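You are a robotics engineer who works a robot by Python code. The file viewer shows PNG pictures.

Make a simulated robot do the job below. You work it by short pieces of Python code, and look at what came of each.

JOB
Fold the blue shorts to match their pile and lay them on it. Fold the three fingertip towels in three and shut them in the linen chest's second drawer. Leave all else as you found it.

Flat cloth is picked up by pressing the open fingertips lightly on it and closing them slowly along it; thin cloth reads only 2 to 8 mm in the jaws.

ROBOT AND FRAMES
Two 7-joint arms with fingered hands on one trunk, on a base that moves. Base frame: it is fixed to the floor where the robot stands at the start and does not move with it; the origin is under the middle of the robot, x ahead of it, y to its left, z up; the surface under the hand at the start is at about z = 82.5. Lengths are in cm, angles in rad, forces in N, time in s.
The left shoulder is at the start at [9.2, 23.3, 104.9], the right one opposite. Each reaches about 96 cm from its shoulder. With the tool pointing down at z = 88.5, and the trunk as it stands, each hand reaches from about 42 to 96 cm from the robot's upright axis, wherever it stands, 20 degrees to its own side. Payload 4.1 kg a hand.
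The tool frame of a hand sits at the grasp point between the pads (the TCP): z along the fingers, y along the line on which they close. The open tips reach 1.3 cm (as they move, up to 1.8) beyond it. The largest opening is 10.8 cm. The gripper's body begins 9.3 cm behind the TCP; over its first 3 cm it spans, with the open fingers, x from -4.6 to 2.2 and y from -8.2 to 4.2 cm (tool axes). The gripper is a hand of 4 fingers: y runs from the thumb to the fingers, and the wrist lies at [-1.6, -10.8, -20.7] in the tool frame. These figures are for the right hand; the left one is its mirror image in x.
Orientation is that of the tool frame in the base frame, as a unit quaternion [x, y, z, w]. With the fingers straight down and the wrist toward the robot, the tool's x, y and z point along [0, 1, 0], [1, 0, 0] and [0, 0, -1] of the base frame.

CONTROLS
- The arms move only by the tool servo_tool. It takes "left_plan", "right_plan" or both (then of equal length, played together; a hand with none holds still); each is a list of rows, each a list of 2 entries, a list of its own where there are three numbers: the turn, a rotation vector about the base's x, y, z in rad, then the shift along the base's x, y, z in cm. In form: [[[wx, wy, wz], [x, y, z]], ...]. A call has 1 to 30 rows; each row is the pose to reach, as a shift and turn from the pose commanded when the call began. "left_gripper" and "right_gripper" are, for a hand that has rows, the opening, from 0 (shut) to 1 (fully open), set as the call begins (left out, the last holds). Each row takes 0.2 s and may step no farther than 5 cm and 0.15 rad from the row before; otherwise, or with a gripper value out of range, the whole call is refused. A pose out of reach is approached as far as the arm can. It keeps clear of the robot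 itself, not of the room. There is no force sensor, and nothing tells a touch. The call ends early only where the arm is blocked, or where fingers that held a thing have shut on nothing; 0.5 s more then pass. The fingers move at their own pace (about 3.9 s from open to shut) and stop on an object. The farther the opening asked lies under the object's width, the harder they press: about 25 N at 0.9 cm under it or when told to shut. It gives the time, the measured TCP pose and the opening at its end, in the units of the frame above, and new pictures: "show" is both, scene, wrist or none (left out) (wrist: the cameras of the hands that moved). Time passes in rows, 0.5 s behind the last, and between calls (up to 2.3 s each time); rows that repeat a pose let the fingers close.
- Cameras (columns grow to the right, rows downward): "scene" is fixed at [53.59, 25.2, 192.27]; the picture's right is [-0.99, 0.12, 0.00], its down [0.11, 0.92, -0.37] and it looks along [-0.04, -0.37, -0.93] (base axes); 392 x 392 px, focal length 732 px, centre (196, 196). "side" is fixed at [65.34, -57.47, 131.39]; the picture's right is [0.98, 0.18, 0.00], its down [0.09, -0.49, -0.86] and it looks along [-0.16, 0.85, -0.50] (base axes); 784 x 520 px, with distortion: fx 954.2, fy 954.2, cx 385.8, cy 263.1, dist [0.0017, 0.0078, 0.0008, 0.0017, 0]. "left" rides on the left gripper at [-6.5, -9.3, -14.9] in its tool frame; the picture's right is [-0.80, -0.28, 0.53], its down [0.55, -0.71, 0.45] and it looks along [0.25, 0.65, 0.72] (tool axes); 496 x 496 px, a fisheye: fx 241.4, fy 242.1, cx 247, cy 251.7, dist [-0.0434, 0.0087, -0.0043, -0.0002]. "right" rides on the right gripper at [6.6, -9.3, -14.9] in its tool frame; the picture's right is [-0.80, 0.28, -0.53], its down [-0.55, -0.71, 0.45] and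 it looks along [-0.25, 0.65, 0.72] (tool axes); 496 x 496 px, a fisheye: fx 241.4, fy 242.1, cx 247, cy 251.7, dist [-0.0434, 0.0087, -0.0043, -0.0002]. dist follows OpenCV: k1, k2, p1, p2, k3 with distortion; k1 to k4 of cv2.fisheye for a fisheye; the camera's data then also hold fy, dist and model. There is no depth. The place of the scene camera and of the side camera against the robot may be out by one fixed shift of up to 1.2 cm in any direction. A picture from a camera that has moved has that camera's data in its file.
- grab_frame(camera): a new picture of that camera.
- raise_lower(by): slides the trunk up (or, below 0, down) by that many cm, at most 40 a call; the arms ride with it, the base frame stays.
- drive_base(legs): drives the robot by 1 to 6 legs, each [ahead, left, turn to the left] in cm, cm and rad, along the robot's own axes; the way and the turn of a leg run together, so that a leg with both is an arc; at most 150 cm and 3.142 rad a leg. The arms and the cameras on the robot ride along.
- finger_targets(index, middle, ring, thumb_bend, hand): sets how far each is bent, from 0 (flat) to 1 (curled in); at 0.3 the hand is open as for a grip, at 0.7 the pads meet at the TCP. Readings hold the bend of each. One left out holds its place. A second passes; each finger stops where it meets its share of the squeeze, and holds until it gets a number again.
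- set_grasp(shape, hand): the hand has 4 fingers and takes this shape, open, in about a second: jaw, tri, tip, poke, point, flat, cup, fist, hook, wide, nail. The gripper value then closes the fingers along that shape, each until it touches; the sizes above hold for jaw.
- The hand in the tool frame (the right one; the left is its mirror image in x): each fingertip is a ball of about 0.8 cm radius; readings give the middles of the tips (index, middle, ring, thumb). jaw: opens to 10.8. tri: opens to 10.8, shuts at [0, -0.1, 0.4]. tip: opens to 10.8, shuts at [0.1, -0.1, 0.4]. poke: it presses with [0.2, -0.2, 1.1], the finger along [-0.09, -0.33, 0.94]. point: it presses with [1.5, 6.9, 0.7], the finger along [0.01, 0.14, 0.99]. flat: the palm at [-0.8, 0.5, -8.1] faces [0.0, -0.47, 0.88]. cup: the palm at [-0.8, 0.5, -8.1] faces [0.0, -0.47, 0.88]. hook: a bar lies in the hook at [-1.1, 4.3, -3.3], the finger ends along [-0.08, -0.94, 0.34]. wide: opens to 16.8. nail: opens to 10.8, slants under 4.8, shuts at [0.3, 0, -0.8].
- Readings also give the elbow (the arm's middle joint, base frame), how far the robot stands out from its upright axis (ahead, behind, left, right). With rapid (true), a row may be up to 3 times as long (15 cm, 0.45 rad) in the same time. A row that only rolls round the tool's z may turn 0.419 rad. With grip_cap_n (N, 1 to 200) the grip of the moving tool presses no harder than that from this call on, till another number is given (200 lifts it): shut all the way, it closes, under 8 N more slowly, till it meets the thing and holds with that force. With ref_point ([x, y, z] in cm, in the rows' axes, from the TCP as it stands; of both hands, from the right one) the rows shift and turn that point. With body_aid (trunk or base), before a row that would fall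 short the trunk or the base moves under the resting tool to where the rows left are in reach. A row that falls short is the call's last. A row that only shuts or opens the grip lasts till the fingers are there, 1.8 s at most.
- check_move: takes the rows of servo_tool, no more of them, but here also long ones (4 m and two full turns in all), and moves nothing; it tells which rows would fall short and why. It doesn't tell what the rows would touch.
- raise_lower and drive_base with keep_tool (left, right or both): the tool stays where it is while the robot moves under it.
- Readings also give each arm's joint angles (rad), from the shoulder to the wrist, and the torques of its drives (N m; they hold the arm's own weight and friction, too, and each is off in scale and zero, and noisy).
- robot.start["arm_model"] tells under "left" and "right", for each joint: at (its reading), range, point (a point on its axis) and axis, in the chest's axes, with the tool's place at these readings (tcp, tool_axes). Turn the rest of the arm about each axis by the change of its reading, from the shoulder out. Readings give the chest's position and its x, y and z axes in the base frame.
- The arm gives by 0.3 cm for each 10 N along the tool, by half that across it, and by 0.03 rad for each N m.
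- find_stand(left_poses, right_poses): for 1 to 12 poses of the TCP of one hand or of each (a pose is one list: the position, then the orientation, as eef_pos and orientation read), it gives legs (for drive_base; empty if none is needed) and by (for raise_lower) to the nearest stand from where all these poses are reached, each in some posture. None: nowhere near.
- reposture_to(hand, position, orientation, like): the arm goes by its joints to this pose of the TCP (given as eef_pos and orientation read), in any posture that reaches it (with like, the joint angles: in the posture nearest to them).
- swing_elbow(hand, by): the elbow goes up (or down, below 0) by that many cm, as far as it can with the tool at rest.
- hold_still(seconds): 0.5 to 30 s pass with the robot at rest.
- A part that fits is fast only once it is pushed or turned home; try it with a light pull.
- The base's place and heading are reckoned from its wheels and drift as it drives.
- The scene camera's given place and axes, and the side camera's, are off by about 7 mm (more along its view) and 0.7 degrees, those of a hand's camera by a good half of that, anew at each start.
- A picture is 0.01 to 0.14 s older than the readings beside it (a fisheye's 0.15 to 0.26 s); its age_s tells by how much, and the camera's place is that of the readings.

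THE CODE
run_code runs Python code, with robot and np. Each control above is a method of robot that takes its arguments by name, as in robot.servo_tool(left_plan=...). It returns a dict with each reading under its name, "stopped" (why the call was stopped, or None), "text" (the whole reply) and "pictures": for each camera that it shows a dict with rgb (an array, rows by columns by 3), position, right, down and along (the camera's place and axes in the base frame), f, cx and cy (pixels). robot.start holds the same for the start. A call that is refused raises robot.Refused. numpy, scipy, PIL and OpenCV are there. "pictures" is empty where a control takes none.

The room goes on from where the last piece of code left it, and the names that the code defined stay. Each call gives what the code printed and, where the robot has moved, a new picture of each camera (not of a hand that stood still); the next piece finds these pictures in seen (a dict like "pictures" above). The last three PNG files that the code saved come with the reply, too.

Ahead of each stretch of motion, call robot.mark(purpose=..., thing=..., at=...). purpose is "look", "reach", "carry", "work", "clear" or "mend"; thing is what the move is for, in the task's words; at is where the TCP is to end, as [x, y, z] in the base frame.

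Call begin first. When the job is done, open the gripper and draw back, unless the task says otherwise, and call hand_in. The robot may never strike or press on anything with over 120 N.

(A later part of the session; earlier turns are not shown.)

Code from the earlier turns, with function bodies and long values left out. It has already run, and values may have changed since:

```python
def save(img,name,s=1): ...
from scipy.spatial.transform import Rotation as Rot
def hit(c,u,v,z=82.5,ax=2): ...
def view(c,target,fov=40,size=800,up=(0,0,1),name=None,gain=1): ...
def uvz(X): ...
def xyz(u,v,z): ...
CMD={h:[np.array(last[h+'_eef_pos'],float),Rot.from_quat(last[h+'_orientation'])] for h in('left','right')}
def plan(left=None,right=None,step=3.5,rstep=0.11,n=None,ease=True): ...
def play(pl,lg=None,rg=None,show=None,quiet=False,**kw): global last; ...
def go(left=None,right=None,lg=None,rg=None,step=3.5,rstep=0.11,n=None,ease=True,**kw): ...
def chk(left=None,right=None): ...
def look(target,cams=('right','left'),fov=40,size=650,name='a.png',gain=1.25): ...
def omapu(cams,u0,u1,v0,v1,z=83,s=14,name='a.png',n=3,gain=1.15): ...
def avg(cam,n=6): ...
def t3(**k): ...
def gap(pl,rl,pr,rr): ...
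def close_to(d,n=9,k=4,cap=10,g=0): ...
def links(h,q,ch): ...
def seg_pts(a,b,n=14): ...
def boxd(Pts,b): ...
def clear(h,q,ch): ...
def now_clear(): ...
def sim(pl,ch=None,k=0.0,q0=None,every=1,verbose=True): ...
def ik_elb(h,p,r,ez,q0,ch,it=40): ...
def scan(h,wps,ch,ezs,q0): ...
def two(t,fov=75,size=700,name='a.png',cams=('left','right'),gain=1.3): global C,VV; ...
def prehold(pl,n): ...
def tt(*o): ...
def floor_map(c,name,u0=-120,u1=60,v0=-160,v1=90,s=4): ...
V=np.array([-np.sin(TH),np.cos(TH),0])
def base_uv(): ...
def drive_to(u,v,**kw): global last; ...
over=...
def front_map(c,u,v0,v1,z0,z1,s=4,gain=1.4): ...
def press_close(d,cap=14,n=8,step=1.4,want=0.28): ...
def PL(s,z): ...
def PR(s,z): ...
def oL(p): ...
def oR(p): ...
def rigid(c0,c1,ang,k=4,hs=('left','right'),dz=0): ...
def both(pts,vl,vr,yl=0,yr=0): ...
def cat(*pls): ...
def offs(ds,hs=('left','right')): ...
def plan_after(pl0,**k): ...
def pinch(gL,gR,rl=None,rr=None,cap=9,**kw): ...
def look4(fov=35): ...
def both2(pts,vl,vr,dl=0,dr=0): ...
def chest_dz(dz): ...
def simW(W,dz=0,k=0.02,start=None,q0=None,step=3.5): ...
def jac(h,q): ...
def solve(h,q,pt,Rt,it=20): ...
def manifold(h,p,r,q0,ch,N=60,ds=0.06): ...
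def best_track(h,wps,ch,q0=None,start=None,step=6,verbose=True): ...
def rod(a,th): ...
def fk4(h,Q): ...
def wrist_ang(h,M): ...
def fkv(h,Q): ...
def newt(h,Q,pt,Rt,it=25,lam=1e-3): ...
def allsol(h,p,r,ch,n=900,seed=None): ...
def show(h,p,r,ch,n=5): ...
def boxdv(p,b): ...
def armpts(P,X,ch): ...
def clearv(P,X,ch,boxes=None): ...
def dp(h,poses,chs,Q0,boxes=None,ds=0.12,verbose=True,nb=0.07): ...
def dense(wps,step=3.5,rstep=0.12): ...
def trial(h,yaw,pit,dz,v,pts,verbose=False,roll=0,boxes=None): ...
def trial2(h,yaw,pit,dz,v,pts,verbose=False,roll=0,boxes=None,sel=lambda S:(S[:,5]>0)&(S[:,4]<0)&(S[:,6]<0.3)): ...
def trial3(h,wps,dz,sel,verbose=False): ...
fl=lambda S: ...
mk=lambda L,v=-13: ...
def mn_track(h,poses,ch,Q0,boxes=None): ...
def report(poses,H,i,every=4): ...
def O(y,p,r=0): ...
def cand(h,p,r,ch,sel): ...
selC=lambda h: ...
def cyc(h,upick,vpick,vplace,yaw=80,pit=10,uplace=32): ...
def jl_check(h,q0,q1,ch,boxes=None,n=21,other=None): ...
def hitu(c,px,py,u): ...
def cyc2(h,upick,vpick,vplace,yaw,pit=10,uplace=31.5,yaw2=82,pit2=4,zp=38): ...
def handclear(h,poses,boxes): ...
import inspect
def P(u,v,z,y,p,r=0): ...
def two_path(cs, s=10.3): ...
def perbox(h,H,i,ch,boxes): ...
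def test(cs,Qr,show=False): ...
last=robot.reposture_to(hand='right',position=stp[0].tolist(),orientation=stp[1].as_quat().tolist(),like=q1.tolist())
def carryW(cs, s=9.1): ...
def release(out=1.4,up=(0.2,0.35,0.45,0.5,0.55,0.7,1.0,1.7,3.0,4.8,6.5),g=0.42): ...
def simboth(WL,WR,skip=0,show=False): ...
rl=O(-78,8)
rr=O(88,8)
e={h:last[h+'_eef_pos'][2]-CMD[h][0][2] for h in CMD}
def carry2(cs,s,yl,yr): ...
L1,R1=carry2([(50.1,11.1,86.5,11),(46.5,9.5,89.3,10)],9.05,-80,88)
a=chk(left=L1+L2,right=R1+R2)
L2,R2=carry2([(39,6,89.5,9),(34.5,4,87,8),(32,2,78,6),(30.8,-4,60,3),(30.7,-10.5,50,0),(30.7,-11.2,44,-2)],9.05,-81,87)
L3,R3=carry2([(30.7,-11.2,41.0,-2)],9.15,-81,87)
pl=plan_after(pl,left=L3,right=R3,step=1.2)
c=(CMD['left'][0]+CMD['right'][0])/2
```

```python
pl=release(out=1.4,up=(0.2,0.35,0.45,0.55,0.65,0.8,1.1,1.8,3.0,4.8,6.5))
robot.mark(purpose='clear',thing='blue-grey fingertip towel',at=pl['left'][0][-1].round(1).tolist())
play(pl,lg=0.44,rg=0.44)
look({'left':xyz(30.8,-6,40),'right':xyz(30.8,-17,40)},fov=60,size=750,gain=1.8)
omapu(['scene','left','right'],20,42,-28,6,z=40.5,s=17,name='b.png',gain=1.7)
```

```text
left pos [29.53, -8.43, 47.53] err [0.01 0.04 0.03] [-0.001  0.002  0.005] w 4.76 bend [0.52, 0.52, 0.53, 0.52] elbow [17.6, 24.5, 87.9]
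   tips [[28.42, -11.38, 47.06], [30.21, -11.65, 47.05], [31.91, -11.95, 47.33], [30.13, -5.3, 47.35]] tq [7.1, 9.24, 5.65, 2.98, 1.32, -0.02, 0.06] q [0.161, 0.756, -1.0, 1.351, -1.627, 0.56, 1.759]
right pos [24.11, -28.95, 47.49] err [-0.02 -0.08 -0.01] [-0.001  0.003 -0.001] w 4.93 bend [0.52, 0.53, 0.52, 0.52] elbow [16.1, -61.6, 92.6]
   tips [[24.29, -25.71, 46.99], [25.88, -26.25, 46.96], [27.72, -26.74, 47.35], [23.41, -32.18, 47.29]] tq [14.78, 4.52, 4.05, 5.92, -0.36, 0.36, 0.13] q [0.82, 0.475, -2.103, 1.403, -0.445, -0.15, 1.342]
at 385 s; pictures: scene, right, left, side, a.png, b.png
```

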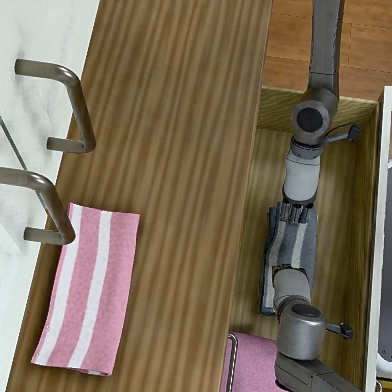

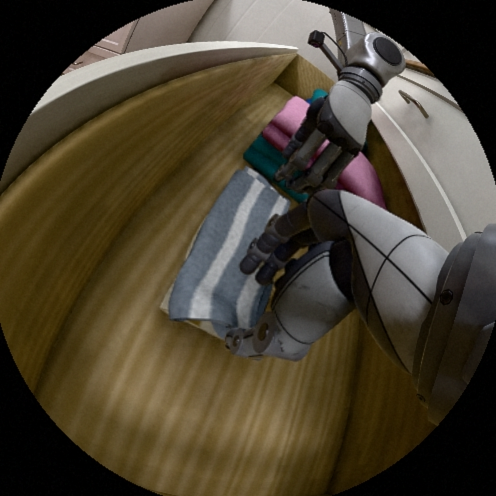

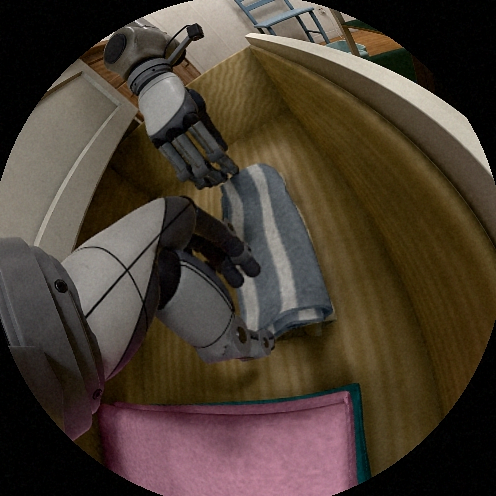

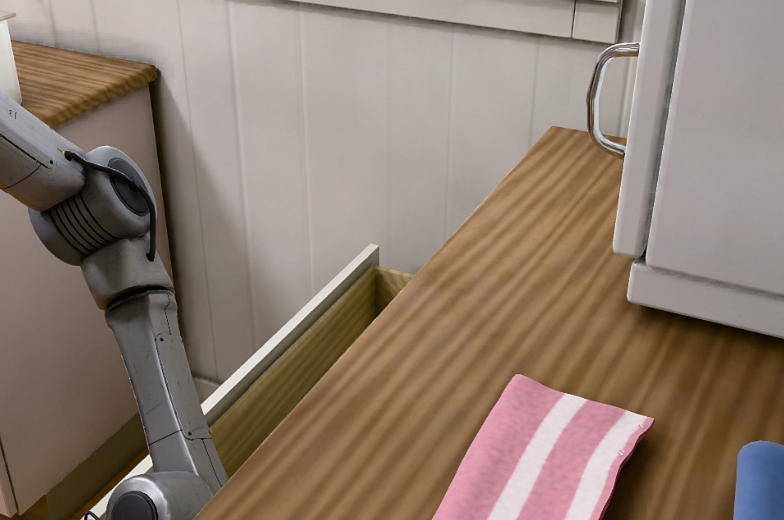

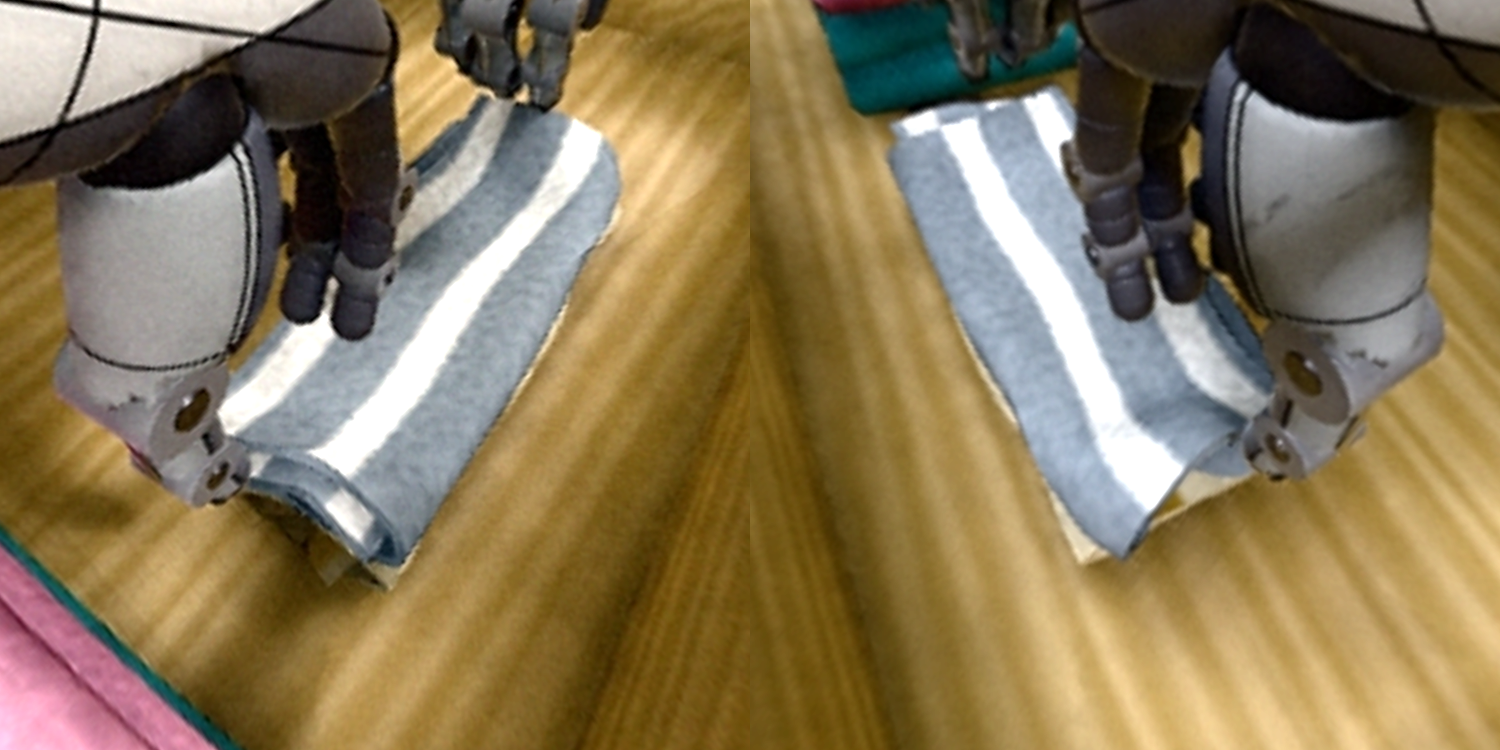

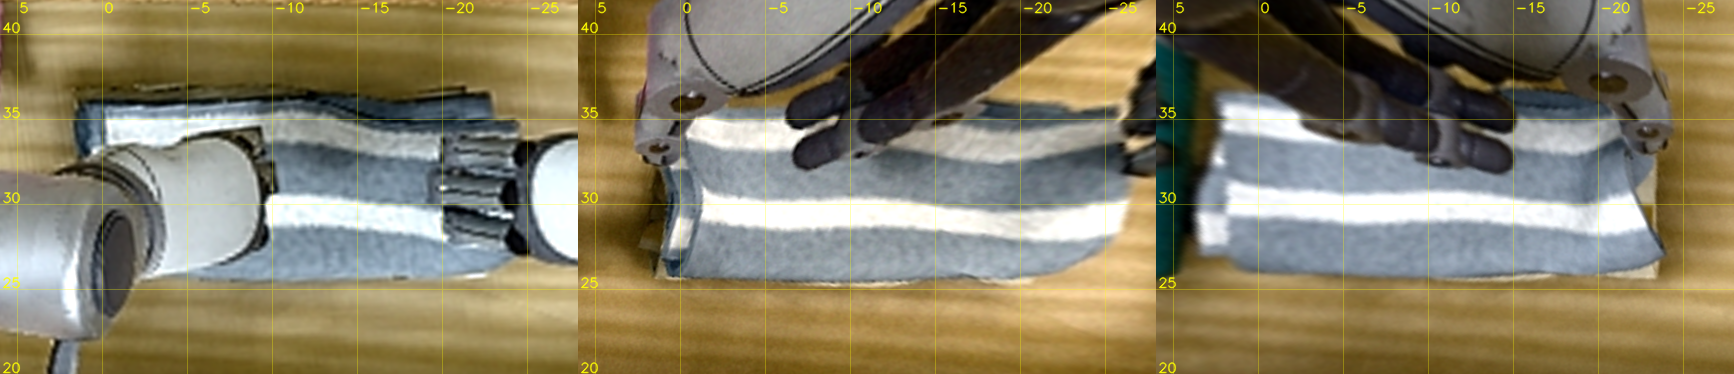

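```python
cL=avg('left',6); cR=avg('right',6)
VV={'left':view(cL,xyz(31,-22,41),20,750,gain=1.9),'right':view(cR,xyz(31,-22,41),36,750,gain=1.9)}
save(np.hstack([VV['left']['rgb'],VV['right']['rgb']]),'a.png')
```

```text
at 385 s; pictures: a.png
```

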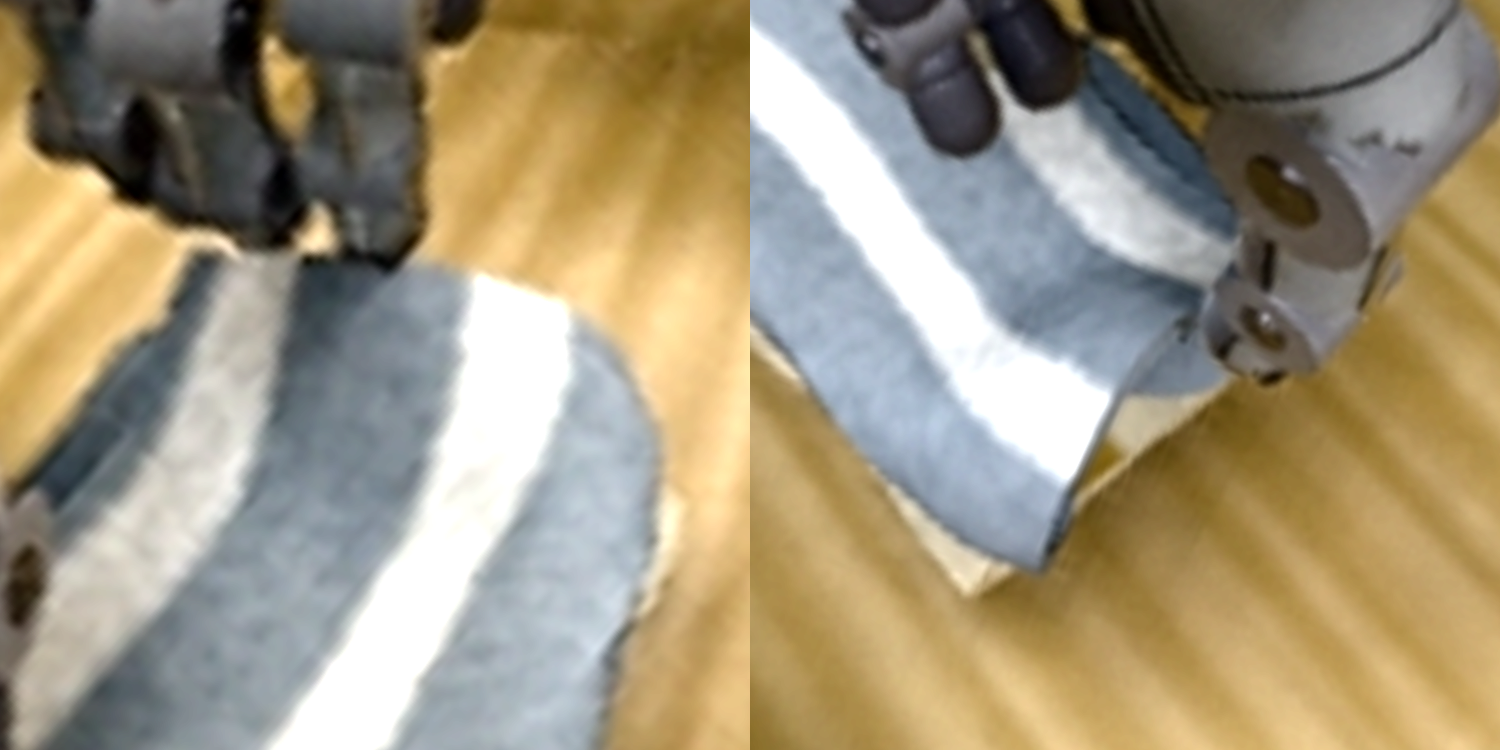

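```python
print('stripe front edge end',t3(left=(570,305),right=(1075-750,483)))
print('stripe rear edge end',t3(left=(476,274),right=(1115-750,395)))
for z in (39,40,41,42,43): print(z,'corner',uvz(hit(VV['right'],1045-750,570,z)).round(1),'yellow corner',uvz(hit(VV['right'],970-750,595,z)).round(1),'bottom layer',uvz(hit(VV['right'],1130-750,398,z)).round(1),uvz(hit(VV['right'],1220-750,388,z)).round(1))
print('yellow corner',t3(left=(682,520),right=(970-750,595)))
```

```text
stripe front edge end (array([ 28.1, -23.5,  42.1]), array([0.25, 0.25]))
stripe rear edge end (array([ 29.7, -22.9,  42.9]), array([0.25, 0.25]))
39 corner [ 27.3 -23.6  39. ] yellow corner [ 25.8 -23.   39. ] bottom layer [ 31.4 -21.8  39. ] [ 33.1 -22.9  39. ]
40 corner [ 27.2 -23.9  40. ] yellow corner [ 25.7 -23.3  40. ] bottom layer [ 31.  -22.1  40. ] [ 32.7 -23.2  40. ]
41 corner [ 27.  -24.2  41. ] yellow corner [ 25.6 -23.6  41. ] bottom layer [ 30.7 -22.5  41. ] [ 32.3 -23.5  41. ]
42 corner [ 26.9 -24.4  42. ] yellow corner [ 25.6 -23.9  42. ] bottom layer [ 30.4 -22.8  42. ] [ 31.9 -23.8  42. ]
43 corner [ 26.7 -24.7  43. ] yellow corner [ 25.5 -24.2  43. ] bottom layer [ 30.1 -23.2  43. ] [ 31.5 -24.2  43. ]
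yellow corner (array([ 25.7, -22.8,  38.3]), array([0.19, 0.19]))
at 385 s; pictures: none, as the robot has not moved
```

```python
rr=O(88,8); rl=O(-84,8)
WR=[P(30.6,-16.5,60,86,2),P(31.8,-9,78,86,5),P(36,-5,88,86,7),(xyz(47,-2.5,91),rr),(xyz(59,-0.5,89.5),rr),(xyz(64.4,0.4,86.3),rr)]
WL=[P(30.6,4.5,60,-83,2),P(31.8,12,78,-83,5),P(35,16,88,-82,7),P(41,17.5,91,-82,8),P(47,18,91.5,-82,8),P(51,18,91.5,-82,8)]
simboth(WL,WR); a=chk(left=WL,right=WR); assert 'short' not in a['text']
pl=plan(left=WL,right=WR,step=3.6); print(len(pl['left'][0]),'gap',min(gap(pl['left'][0][i],pl['left'][1][i],pl['right'][0][i],pl['right'][1][i]) for i in range(len(pl['left'][0]))))
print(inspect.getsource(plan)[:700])
```

```text
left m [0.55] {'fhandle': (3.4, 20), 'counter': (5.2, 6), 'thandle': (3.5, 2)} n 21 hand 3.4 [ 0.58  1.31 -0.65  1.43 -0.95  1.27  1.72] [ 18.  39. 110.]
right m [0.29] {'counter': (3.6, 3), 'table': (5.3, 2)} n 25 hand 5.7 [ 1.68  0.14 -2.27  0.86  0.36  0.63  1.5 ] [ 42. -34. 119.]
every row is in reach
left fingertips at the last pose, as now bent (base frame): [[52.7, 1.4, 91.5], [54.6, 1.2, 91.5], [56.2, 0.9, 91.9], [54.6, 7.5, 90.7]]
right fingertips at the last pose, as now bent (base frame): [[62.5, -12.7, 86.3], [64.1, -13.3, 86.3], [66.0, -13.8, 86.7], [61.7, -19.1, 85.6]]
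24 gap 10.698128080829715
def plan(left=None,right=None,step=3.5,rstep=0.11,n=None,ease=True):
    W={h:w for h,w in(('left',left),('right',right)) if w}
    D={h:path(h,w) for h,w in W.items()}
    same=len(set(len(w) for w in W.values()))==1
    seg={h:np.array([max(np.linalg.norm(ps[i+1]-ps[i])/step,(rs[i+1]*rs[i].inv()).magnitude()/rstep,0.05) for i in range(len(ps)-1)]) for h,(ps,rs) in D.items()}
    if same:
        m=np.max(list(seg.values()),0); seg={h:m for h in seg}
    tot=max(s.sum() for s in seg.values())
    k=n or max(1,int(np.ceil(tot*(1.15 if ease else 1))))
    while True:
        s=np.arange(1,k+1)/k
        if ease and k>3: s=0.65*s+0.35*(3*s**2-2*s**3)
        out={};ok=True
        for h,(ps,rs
at 385 s; pictures: scene, side
```

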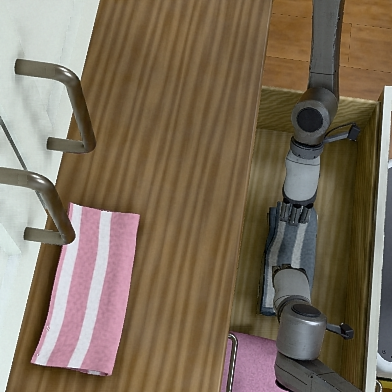

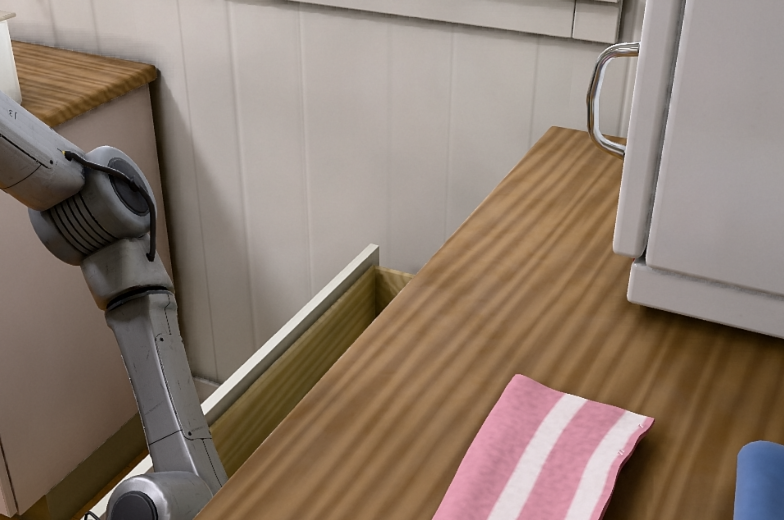

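```python
WL=[P(30.6,4.5,60,-83,2),P(31.8,12,78,-83,5),P(35,15.5,88,-82,7),P(41,16.5,91,-82,8),P(46,16.5,91,-82,8),P(49,16,91,-82,8)]
simboth(WL,WR)
pl=plan(left=WL,right=WR,step=3.6); print('gap',min(gap(pl['left'][0][i],pl['left'][1][i],pl['right'][0][i],pl['right'][1][i]) for i in range(len(pl['left'][0]))))
robot.mark(purpose='reach',thing='pink fingertip towel',at=WR[-1][0].round(1).tolist())
play(pl,lg=0.46,rg=0.46)
now_clear(); over(z=83.2)
```

```text
left m [0.55] {'counter': (5.2, 6), 'thandle': (3.5, 2)} n 20 hand 3.4 [ 0.53  1.34 -0.64  1.54 -0.96  1.2   1.76] [ 17.  40. 110.]
right m [0.29] {'counter': (3.6, 3), 'table': (5.3, 2)} n 25 hand 5.7 [ 1.68  0.14 -2.27  0.86  0.36  0.63  1.5 ] [ 42. -34. 119.]
gap 10.698128080829715
left pos [51.6, 2.96, 90.92] err [ 0.14  0.01 -0.08] [ 0.002  0.006 -0.   ] w 4.93 bend [0.52, 0.52, 0.52, 0.52] elbow [26.3, 34.1, 110.8]
   tips [[50.33, -0.12, 90.95], [52.19, -0.37, 90.97], [53.94, -0.6, 91.33], [52.21, 6.15, 90.21]] tq [11.97, 19.54, 10.25, 0.17, 2.17, -0.08, 0.1] q [0.529, 1.351, -0.646, 1.559, -0.953, 1.189, 1.766]
right pos [62.5, -16.01, 86.23] err [ 0.13  0.05 -0.07] [-0.002  0.003 -0.002] w 5.04 bend [0.52, 0.52, 0.52, 0.51] elbow [32.2, -44.9, 118.7]
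   tips [[62.64, -12.73, 86.28], [64.25, -13.19, 86.22], [66.07, -13.65, 86.67], [61.8, -19.14, 85.48]] tq [26.52, 9.62, 4.84, -4.04, 1.02, 0.16, 0.19] q [1.672, 0.161, -2.215, 0.871, 0.269, 0.614, 1.539]
left {'fhandle': 6.1}
right {}
at 391 s; pictures: scene, right, left, side, a.png
```

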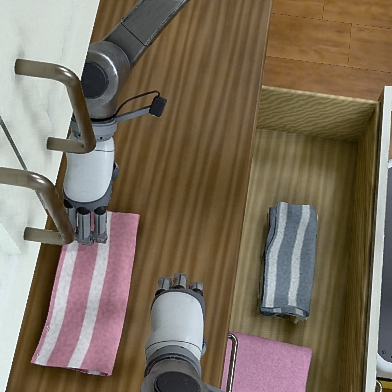

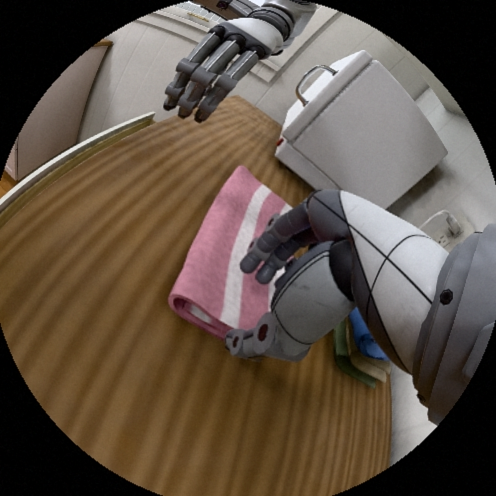

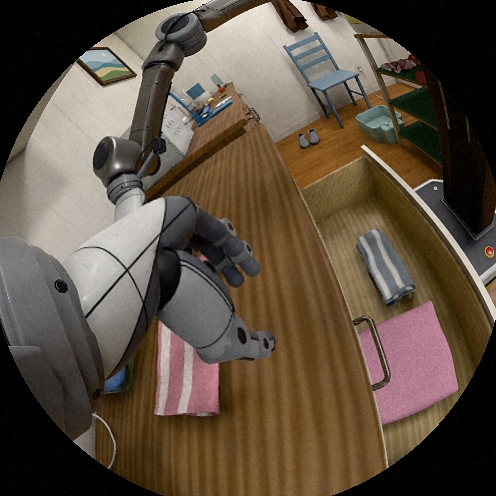

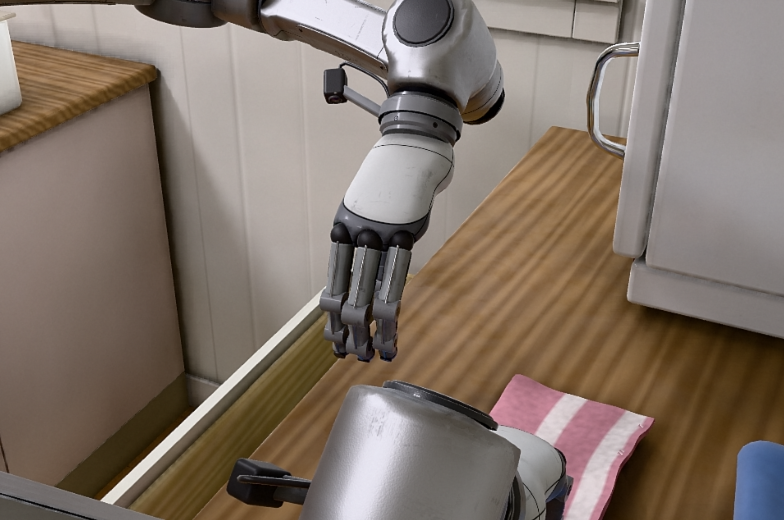

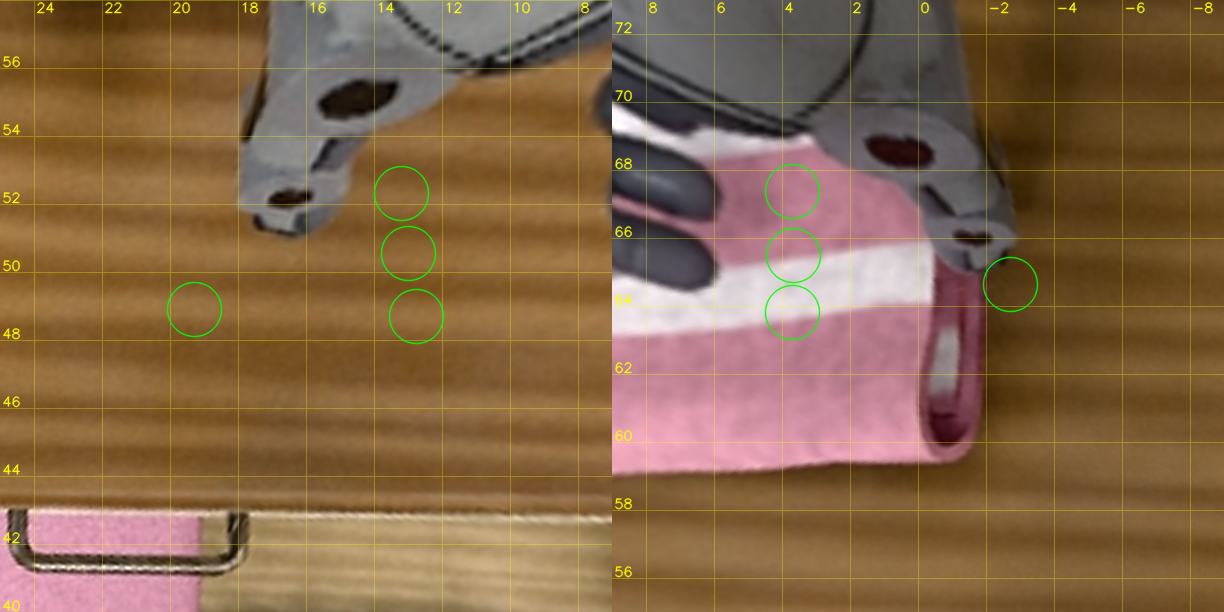

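```python
robot.mark(purpose='reach',thing='pink fingertip towel',at=xyz(64.4,-0.2,83.8).round(1).tolist())
go(right=[(xyz(64.4,-0.2,83.8),rr)],step=1.2)
e=last['right_eef_pos'][2]-CMD['right'][0][2]; print(e)
if 0.3<e<0.75:
    robot.mark(purpose='work',thing='pink fingertip towel',at=xyz(64.45,1.3,83.85).round(1).tolist())
    close_to({'right':(xyz(64.45,1.3,83.85),O(88,11))},n=10,k=7,cap=9)
look({'left':CMD['right'][0],'right':CMD['right'][0]},fov=45,size=700)
```

```text
right pos [62.37, -16.58, 84.21] err [0.16 0.06 0.41] [-0.002  0.001 -0.002] w 5.11 bend [0.51, 0.51, 0.51, 0.51] elbow [32.2, -45.0, 116.9]
   tips [[62.6, -13.09, 84.23], [64.24, -13.61, 84.29], [65.94, -14.22, 84.66], [61.84, -19.65, 83.53]] tq [20.08, 7.4, 1.27, -1.74, -0.3, 0.04, 0.07] q [1.628, 0.15, -2.215, 0.841, 0.267, 0.613, 1.515]
0.4099999999999966
right pos [62.78, -15.07, 84.32] err [0.14 0.14 0.47] [-0.    -0.004 -0.001] w 0.77 bend [0.66, 0.67, 0.71, 0.67] elbow [32.1, -44.7, 115.7]
   tips [[62.3, -13.64, 84.14], [64.07, -14.28, 84.05], [65.61, -15.55, 84.34], [62.36, -16.73, 83.57]] tq [19.32, 8.0, 0.75, -1.69, -0.54, -0.06, 0.07] q [1.597, 0.136, -2.169, 0.815, 0.281, 0.606, 1.478]
at 394 s; pictures: scene, right, side, a.png
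```

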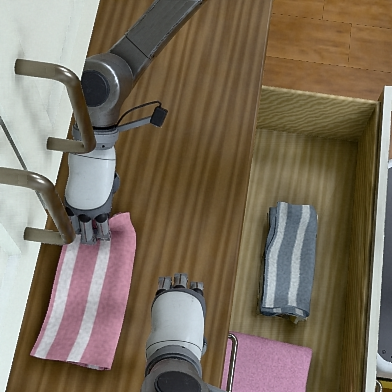

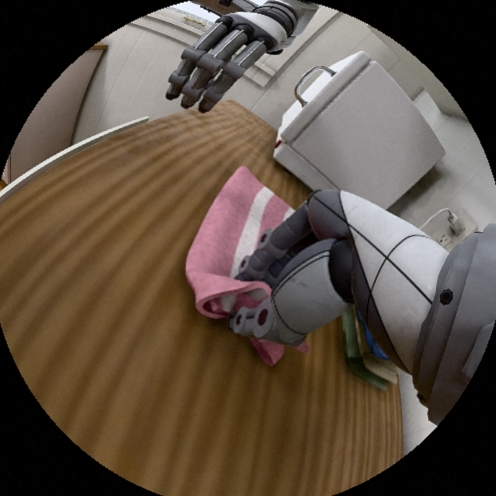

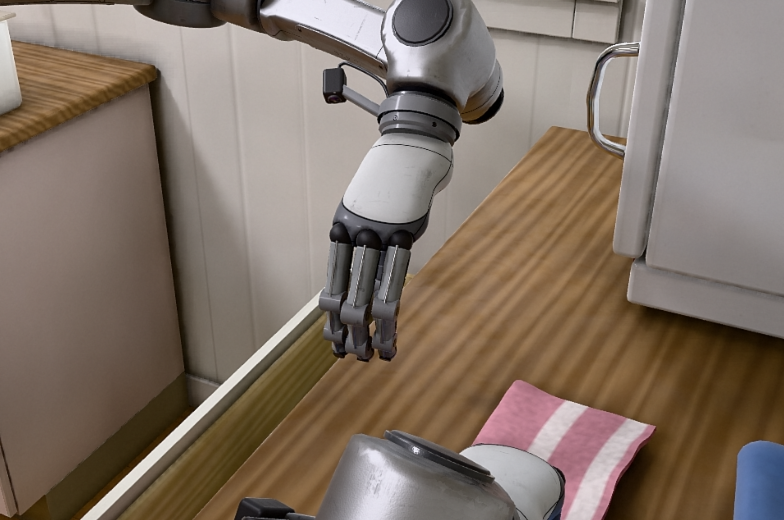

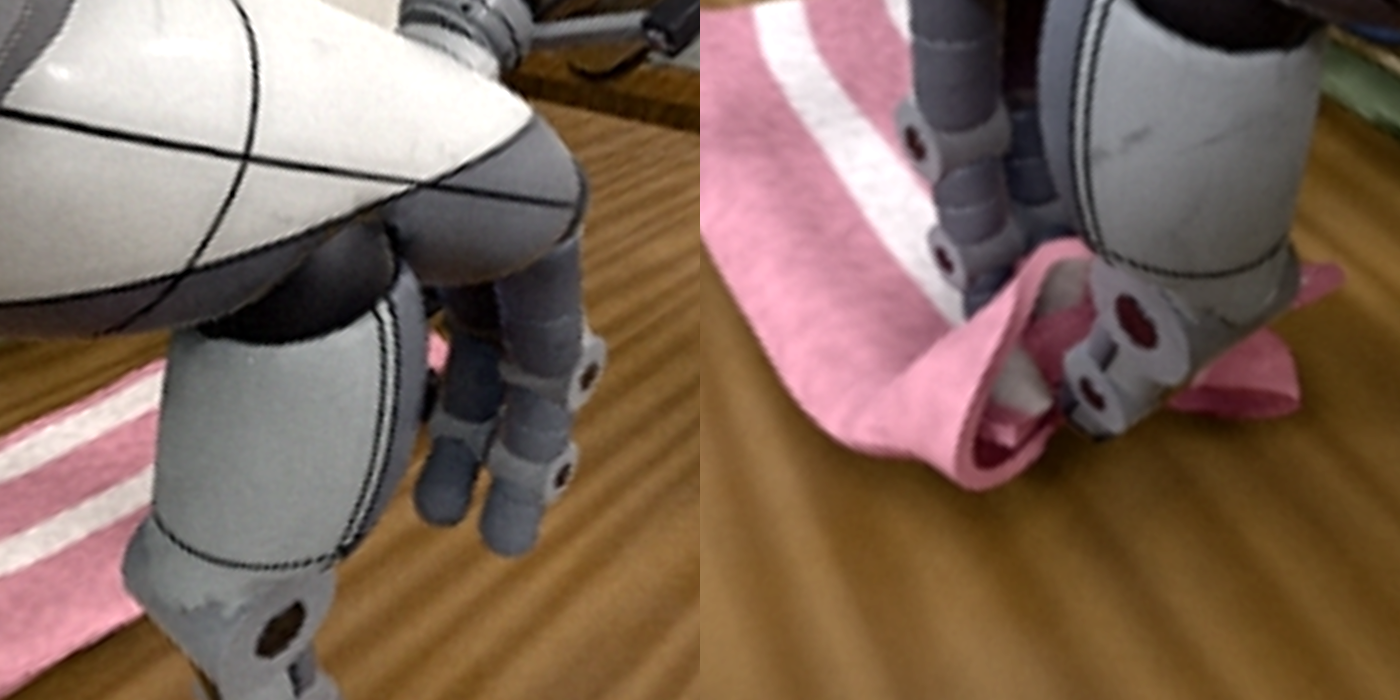

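```python
r11=O(88,11); rl=O(-84,8)
WR=[(xyz(64.45,-0.5,85.0),r11),(xyz(64.45,-7,85.3),r11),(xyz(64.45,-12.7,84.9),r11)]
WL=[P(52,13,90.7,-82,8),(xyz(59,9,89.5),rl),(xyz(64.4,7.0,86.6),rl)]
simboth(WL,WR); a=chk(left=WL,right=WR); assert 'short' not in a['text']
pl=plan(left=WL,right=WR,step=2.2); print(len(pl['left'][0]),'gap',min(gap(pl['left'][0][i],pl['left'][1][i],pl['right'][0][i],pl['right'][1][i]) for i in range(len(pl['left'][0]))))
```

```text
left m [0.71] {} n 8 hand 9.2 [ 0.92  0.9  -0.85  0.97 -1.09  1.29  1.69] [ 32.  28. 106.]
right m [0.38] {} n 6 hand 22.9 [ 1.58  0.48 -2.11  1.14  0.19  0.58  1.35] [ 43. -47. 119.]
every row is in reach
left fingertips at the last pose, as now bent (base frame): [[62.7, -12.7, 86.6], [64.6, -13.0, 86.6], [66.3, -13.3, 87.1], [64.9, -6.5, 85.8]]
right fingertips at the last pose, as now bent (base frame): [[58.5, -27.4, 84.6], [60.3, -27.9, 84.7], [61.9, -29.2, 85.0], [58.7, -29.9, 84.4]]
10 gap 10.462275646639036
at 395 s; pictures: scene, side
```

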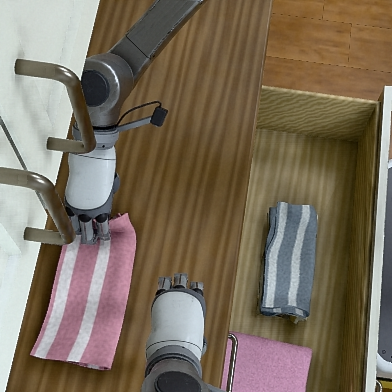

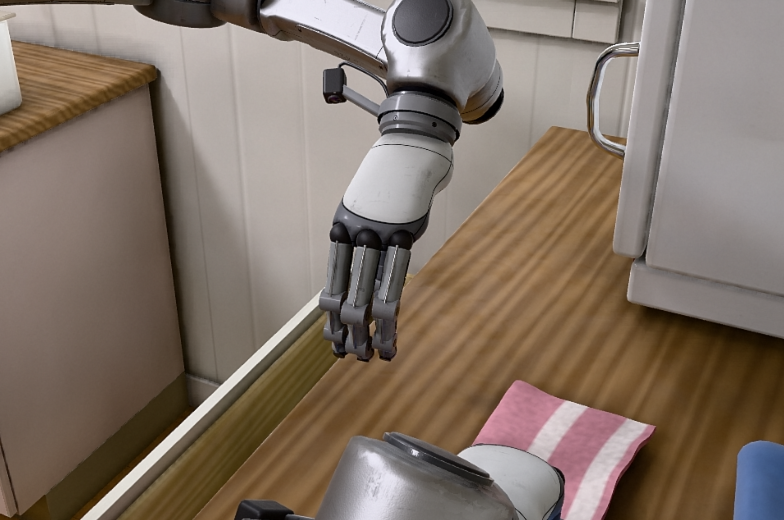

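```python
robot.mark(purpose='carry',thing='pink fingertip towel',at=WR[-1][0].round(1).tolist())
play(pl)
now_clear(); over(z=83.2)
```

```text
left pos [64.23, -9.7, 86.59] err [ 0.18 -0.02 -0.01] [-0.001 -0.001 -0.001] w 4.93 bend [0.52, 0.52, 0.52, 0.52] elbow [38.1, 19.3, 106.1]
   tips [[62.85, -12.73, 86.62], [64.7, -13.05, 86.65], [66.44, -13.34, 87.02], [64.96, -6.53, 85.88]] tq [18.65, 13.92, 9.05, 1.12, 2.2, -0.04, 0.09] q [0.913, 0.913, -0.852, 1.002, -1.087, 1.279, 1.695]
right pos [59.06, -28.75, 84.89] err [-0.01 -0.01 -0.01] [-0.    -0.004 -0.001] w 0.59 bend [0.69, 0.68, 0.71, 0.66] elbow [29.4, -57.6, 119.1]
   tips [[58.5, -27.59, 84.66], [60.3, -28.08, 84.68], [61.87, -29.31, 84.97], [58.74, -30.0, 84.38]] tq [25.39, 9.73, 6.42, -1.74, 0.55, 0.31, 0.18] q [1.578, 0.496, -2.094, 1.178, 0.162, 0.548, 1.358]
left {}
right {}
at 398 s; pictures: scene, right, left, side, a.png
```

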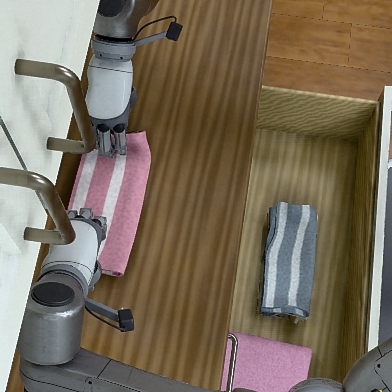

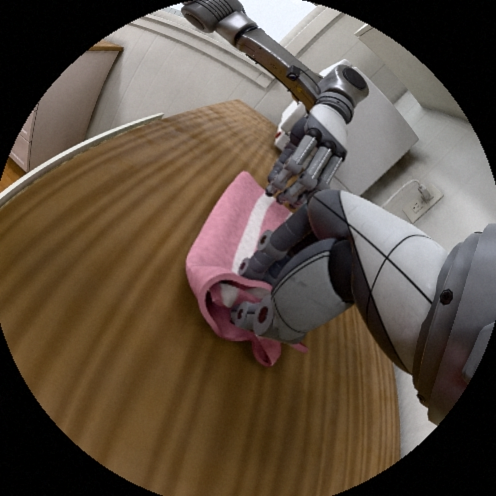

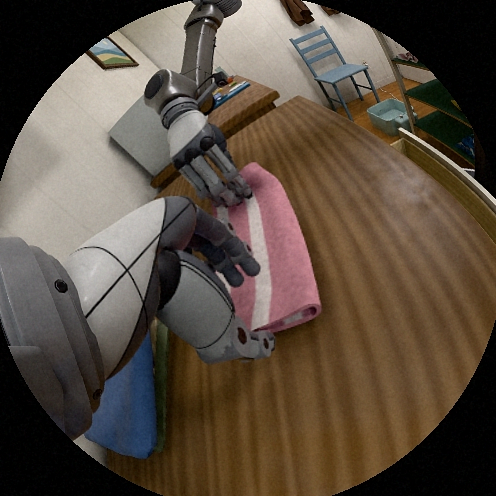

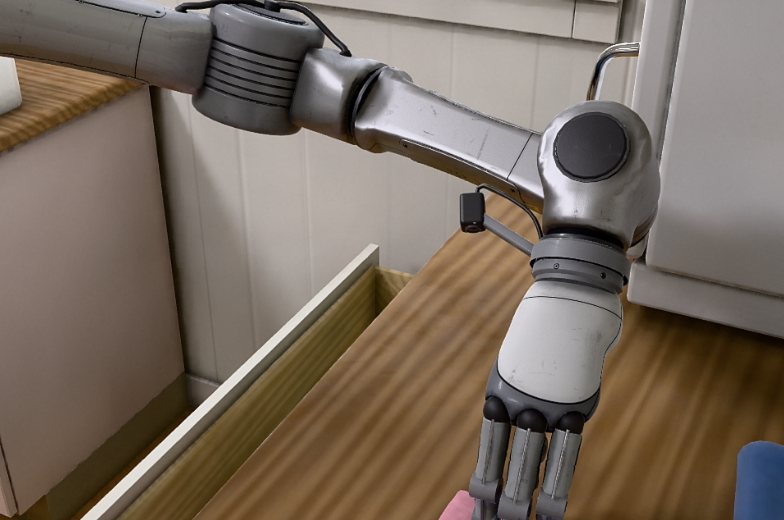

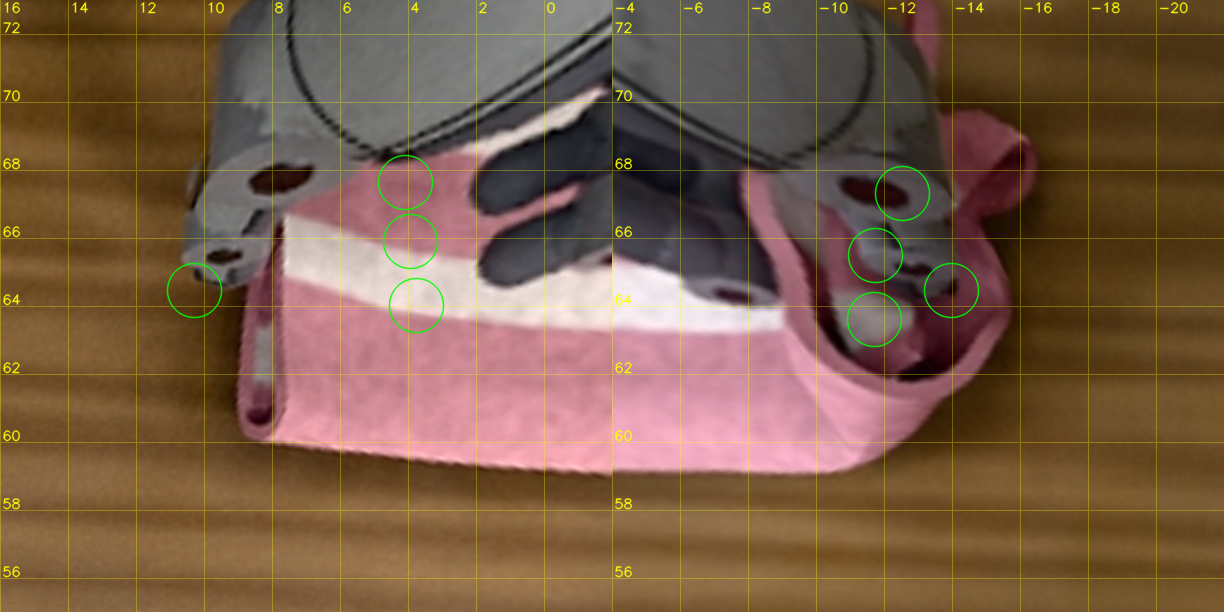

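```python
look({'left':CMD['right'][0],'right':CMD['right'][0]},fov=38,size=800,gain=1.35)
omapu(['scene'],55,76,-22,14,z=83.5,s=22,name='b.png')
```

```text
at 398 s; pictures: a.png, b.png
```

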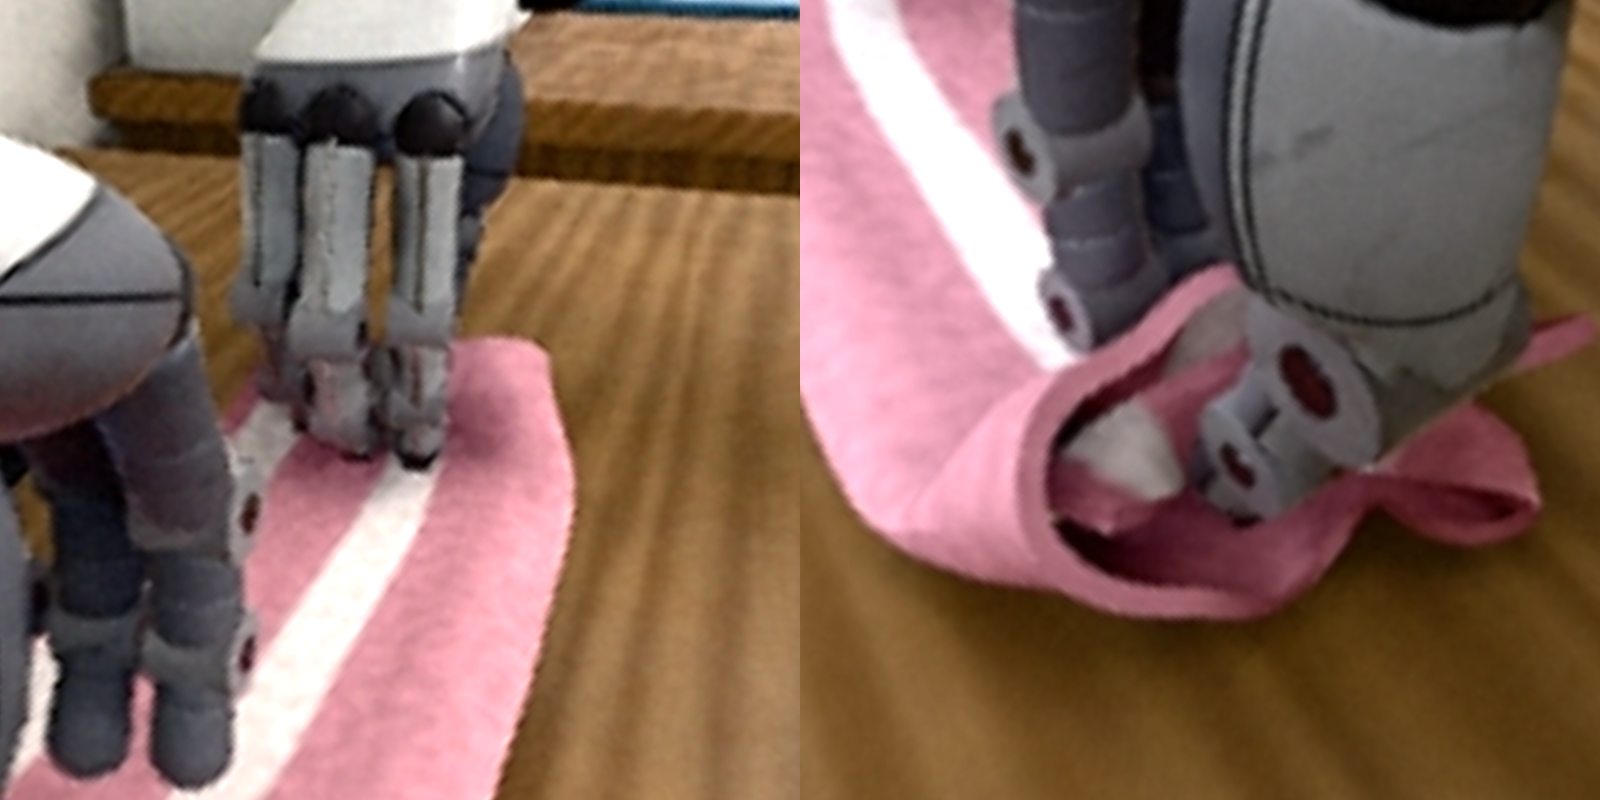

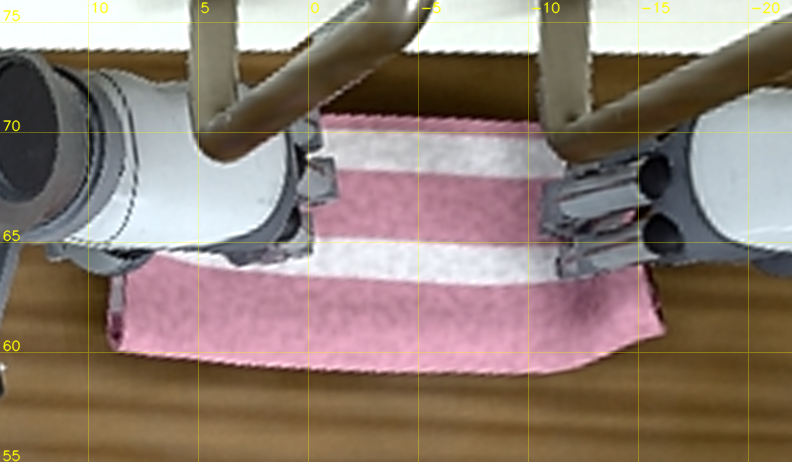

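```python
robot.mark(purpose='reach',thing='pink fingertip towel',at=xyz(64.8,6.6,83.8).round(1).tolist())
go(left=[(xyz(64.8,6.6,83.8),rl)],step=1.2)
e=last['left_eef_pos'][2]-CMD['left'][0][2]; print(e)
if 0.3<e<0.75:
    robot.mark(purpose='work',thing='pink fingertip towel',at=xyz(64.95,4.8,83.85).round(1).tolist())
    pl=plan(left=[(xyz(64.95,4.8,83.85),O(-84,11))],right=[(CMD['right'][0]+0.5*V,r11)],n=7,ease=False)
    pl={h:(np.vstack([p]+[p[-1:]]*3),Rot.concatenate([r]+[r[6]]*3)) for h,(p,r) in pl.items()}
    play(pl,lg=0,grip_cap_n=9)
look4(fov=40)
```

```text
left pos [64.46, -10.13, 84.24] err [0.12 0.04 0.44] [ 0.001 -0.003  0.001] w 4.97 bend [0.52, 0.52, 0.52, 0.52] elbow [38.2, 18.3, 105.0]
   tips [[63.08, -13.16, 84.26], [64.94, -13.47, 84.3], [66.67, -13.77, 84.67], [65.18, -6.96, 83.54]] tq [14.61, 10.4, 5.31, 0.54, -0.26, -0.4, -0.09] q [0.902, 0.876, -0.866, 0.949, -1.093, 1.264, 1.655]
0.4399999999999977
left pos [64.32, -12.16, 84.37] err [ 0.3  -0.21  0.52] [-0.011  0.001  0.005] w 0.17 bend [0.66, 0.7, 0.71, 0.66] elbow [38.1, 17.6, 104.0]
   tips [[63.2, -12.86, 83.96], [65.13, -13.17, 84.11], [66.99, -12.7, 84.33], [64.51, -10.57, 83.59]] tq [13.38, 13.48, 4.4, 0.15, -1.27, 0.28, -0.02] q [0.888, 0.848, -0.843, 0.948, -1.058, 1.246, 1.644]
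right pos [59.14, -28.22, 84.93] err [-0.06  0.04  0.03] [-0.    -0.004 -0.001] w 0.59 bend [0.69, 0.68, 0.71, 0.66] elbow [29.6, -57.1, 119.0]
   tips [[58.58, -27.06, 84.7], [60.38, -27.55, 84.72], [61.95, -28.78, 85.01], [58.82, -29.47, 84.42]] tq [26.07, 7.99, 6.41, -1.41, 0.65, 0.29, 0.11] q [1.58, 0.483, -2.096, 1.168, 0.166, 0.548, 1.365]
at 402 s; pictures: scene, right, left, side, a.png
```

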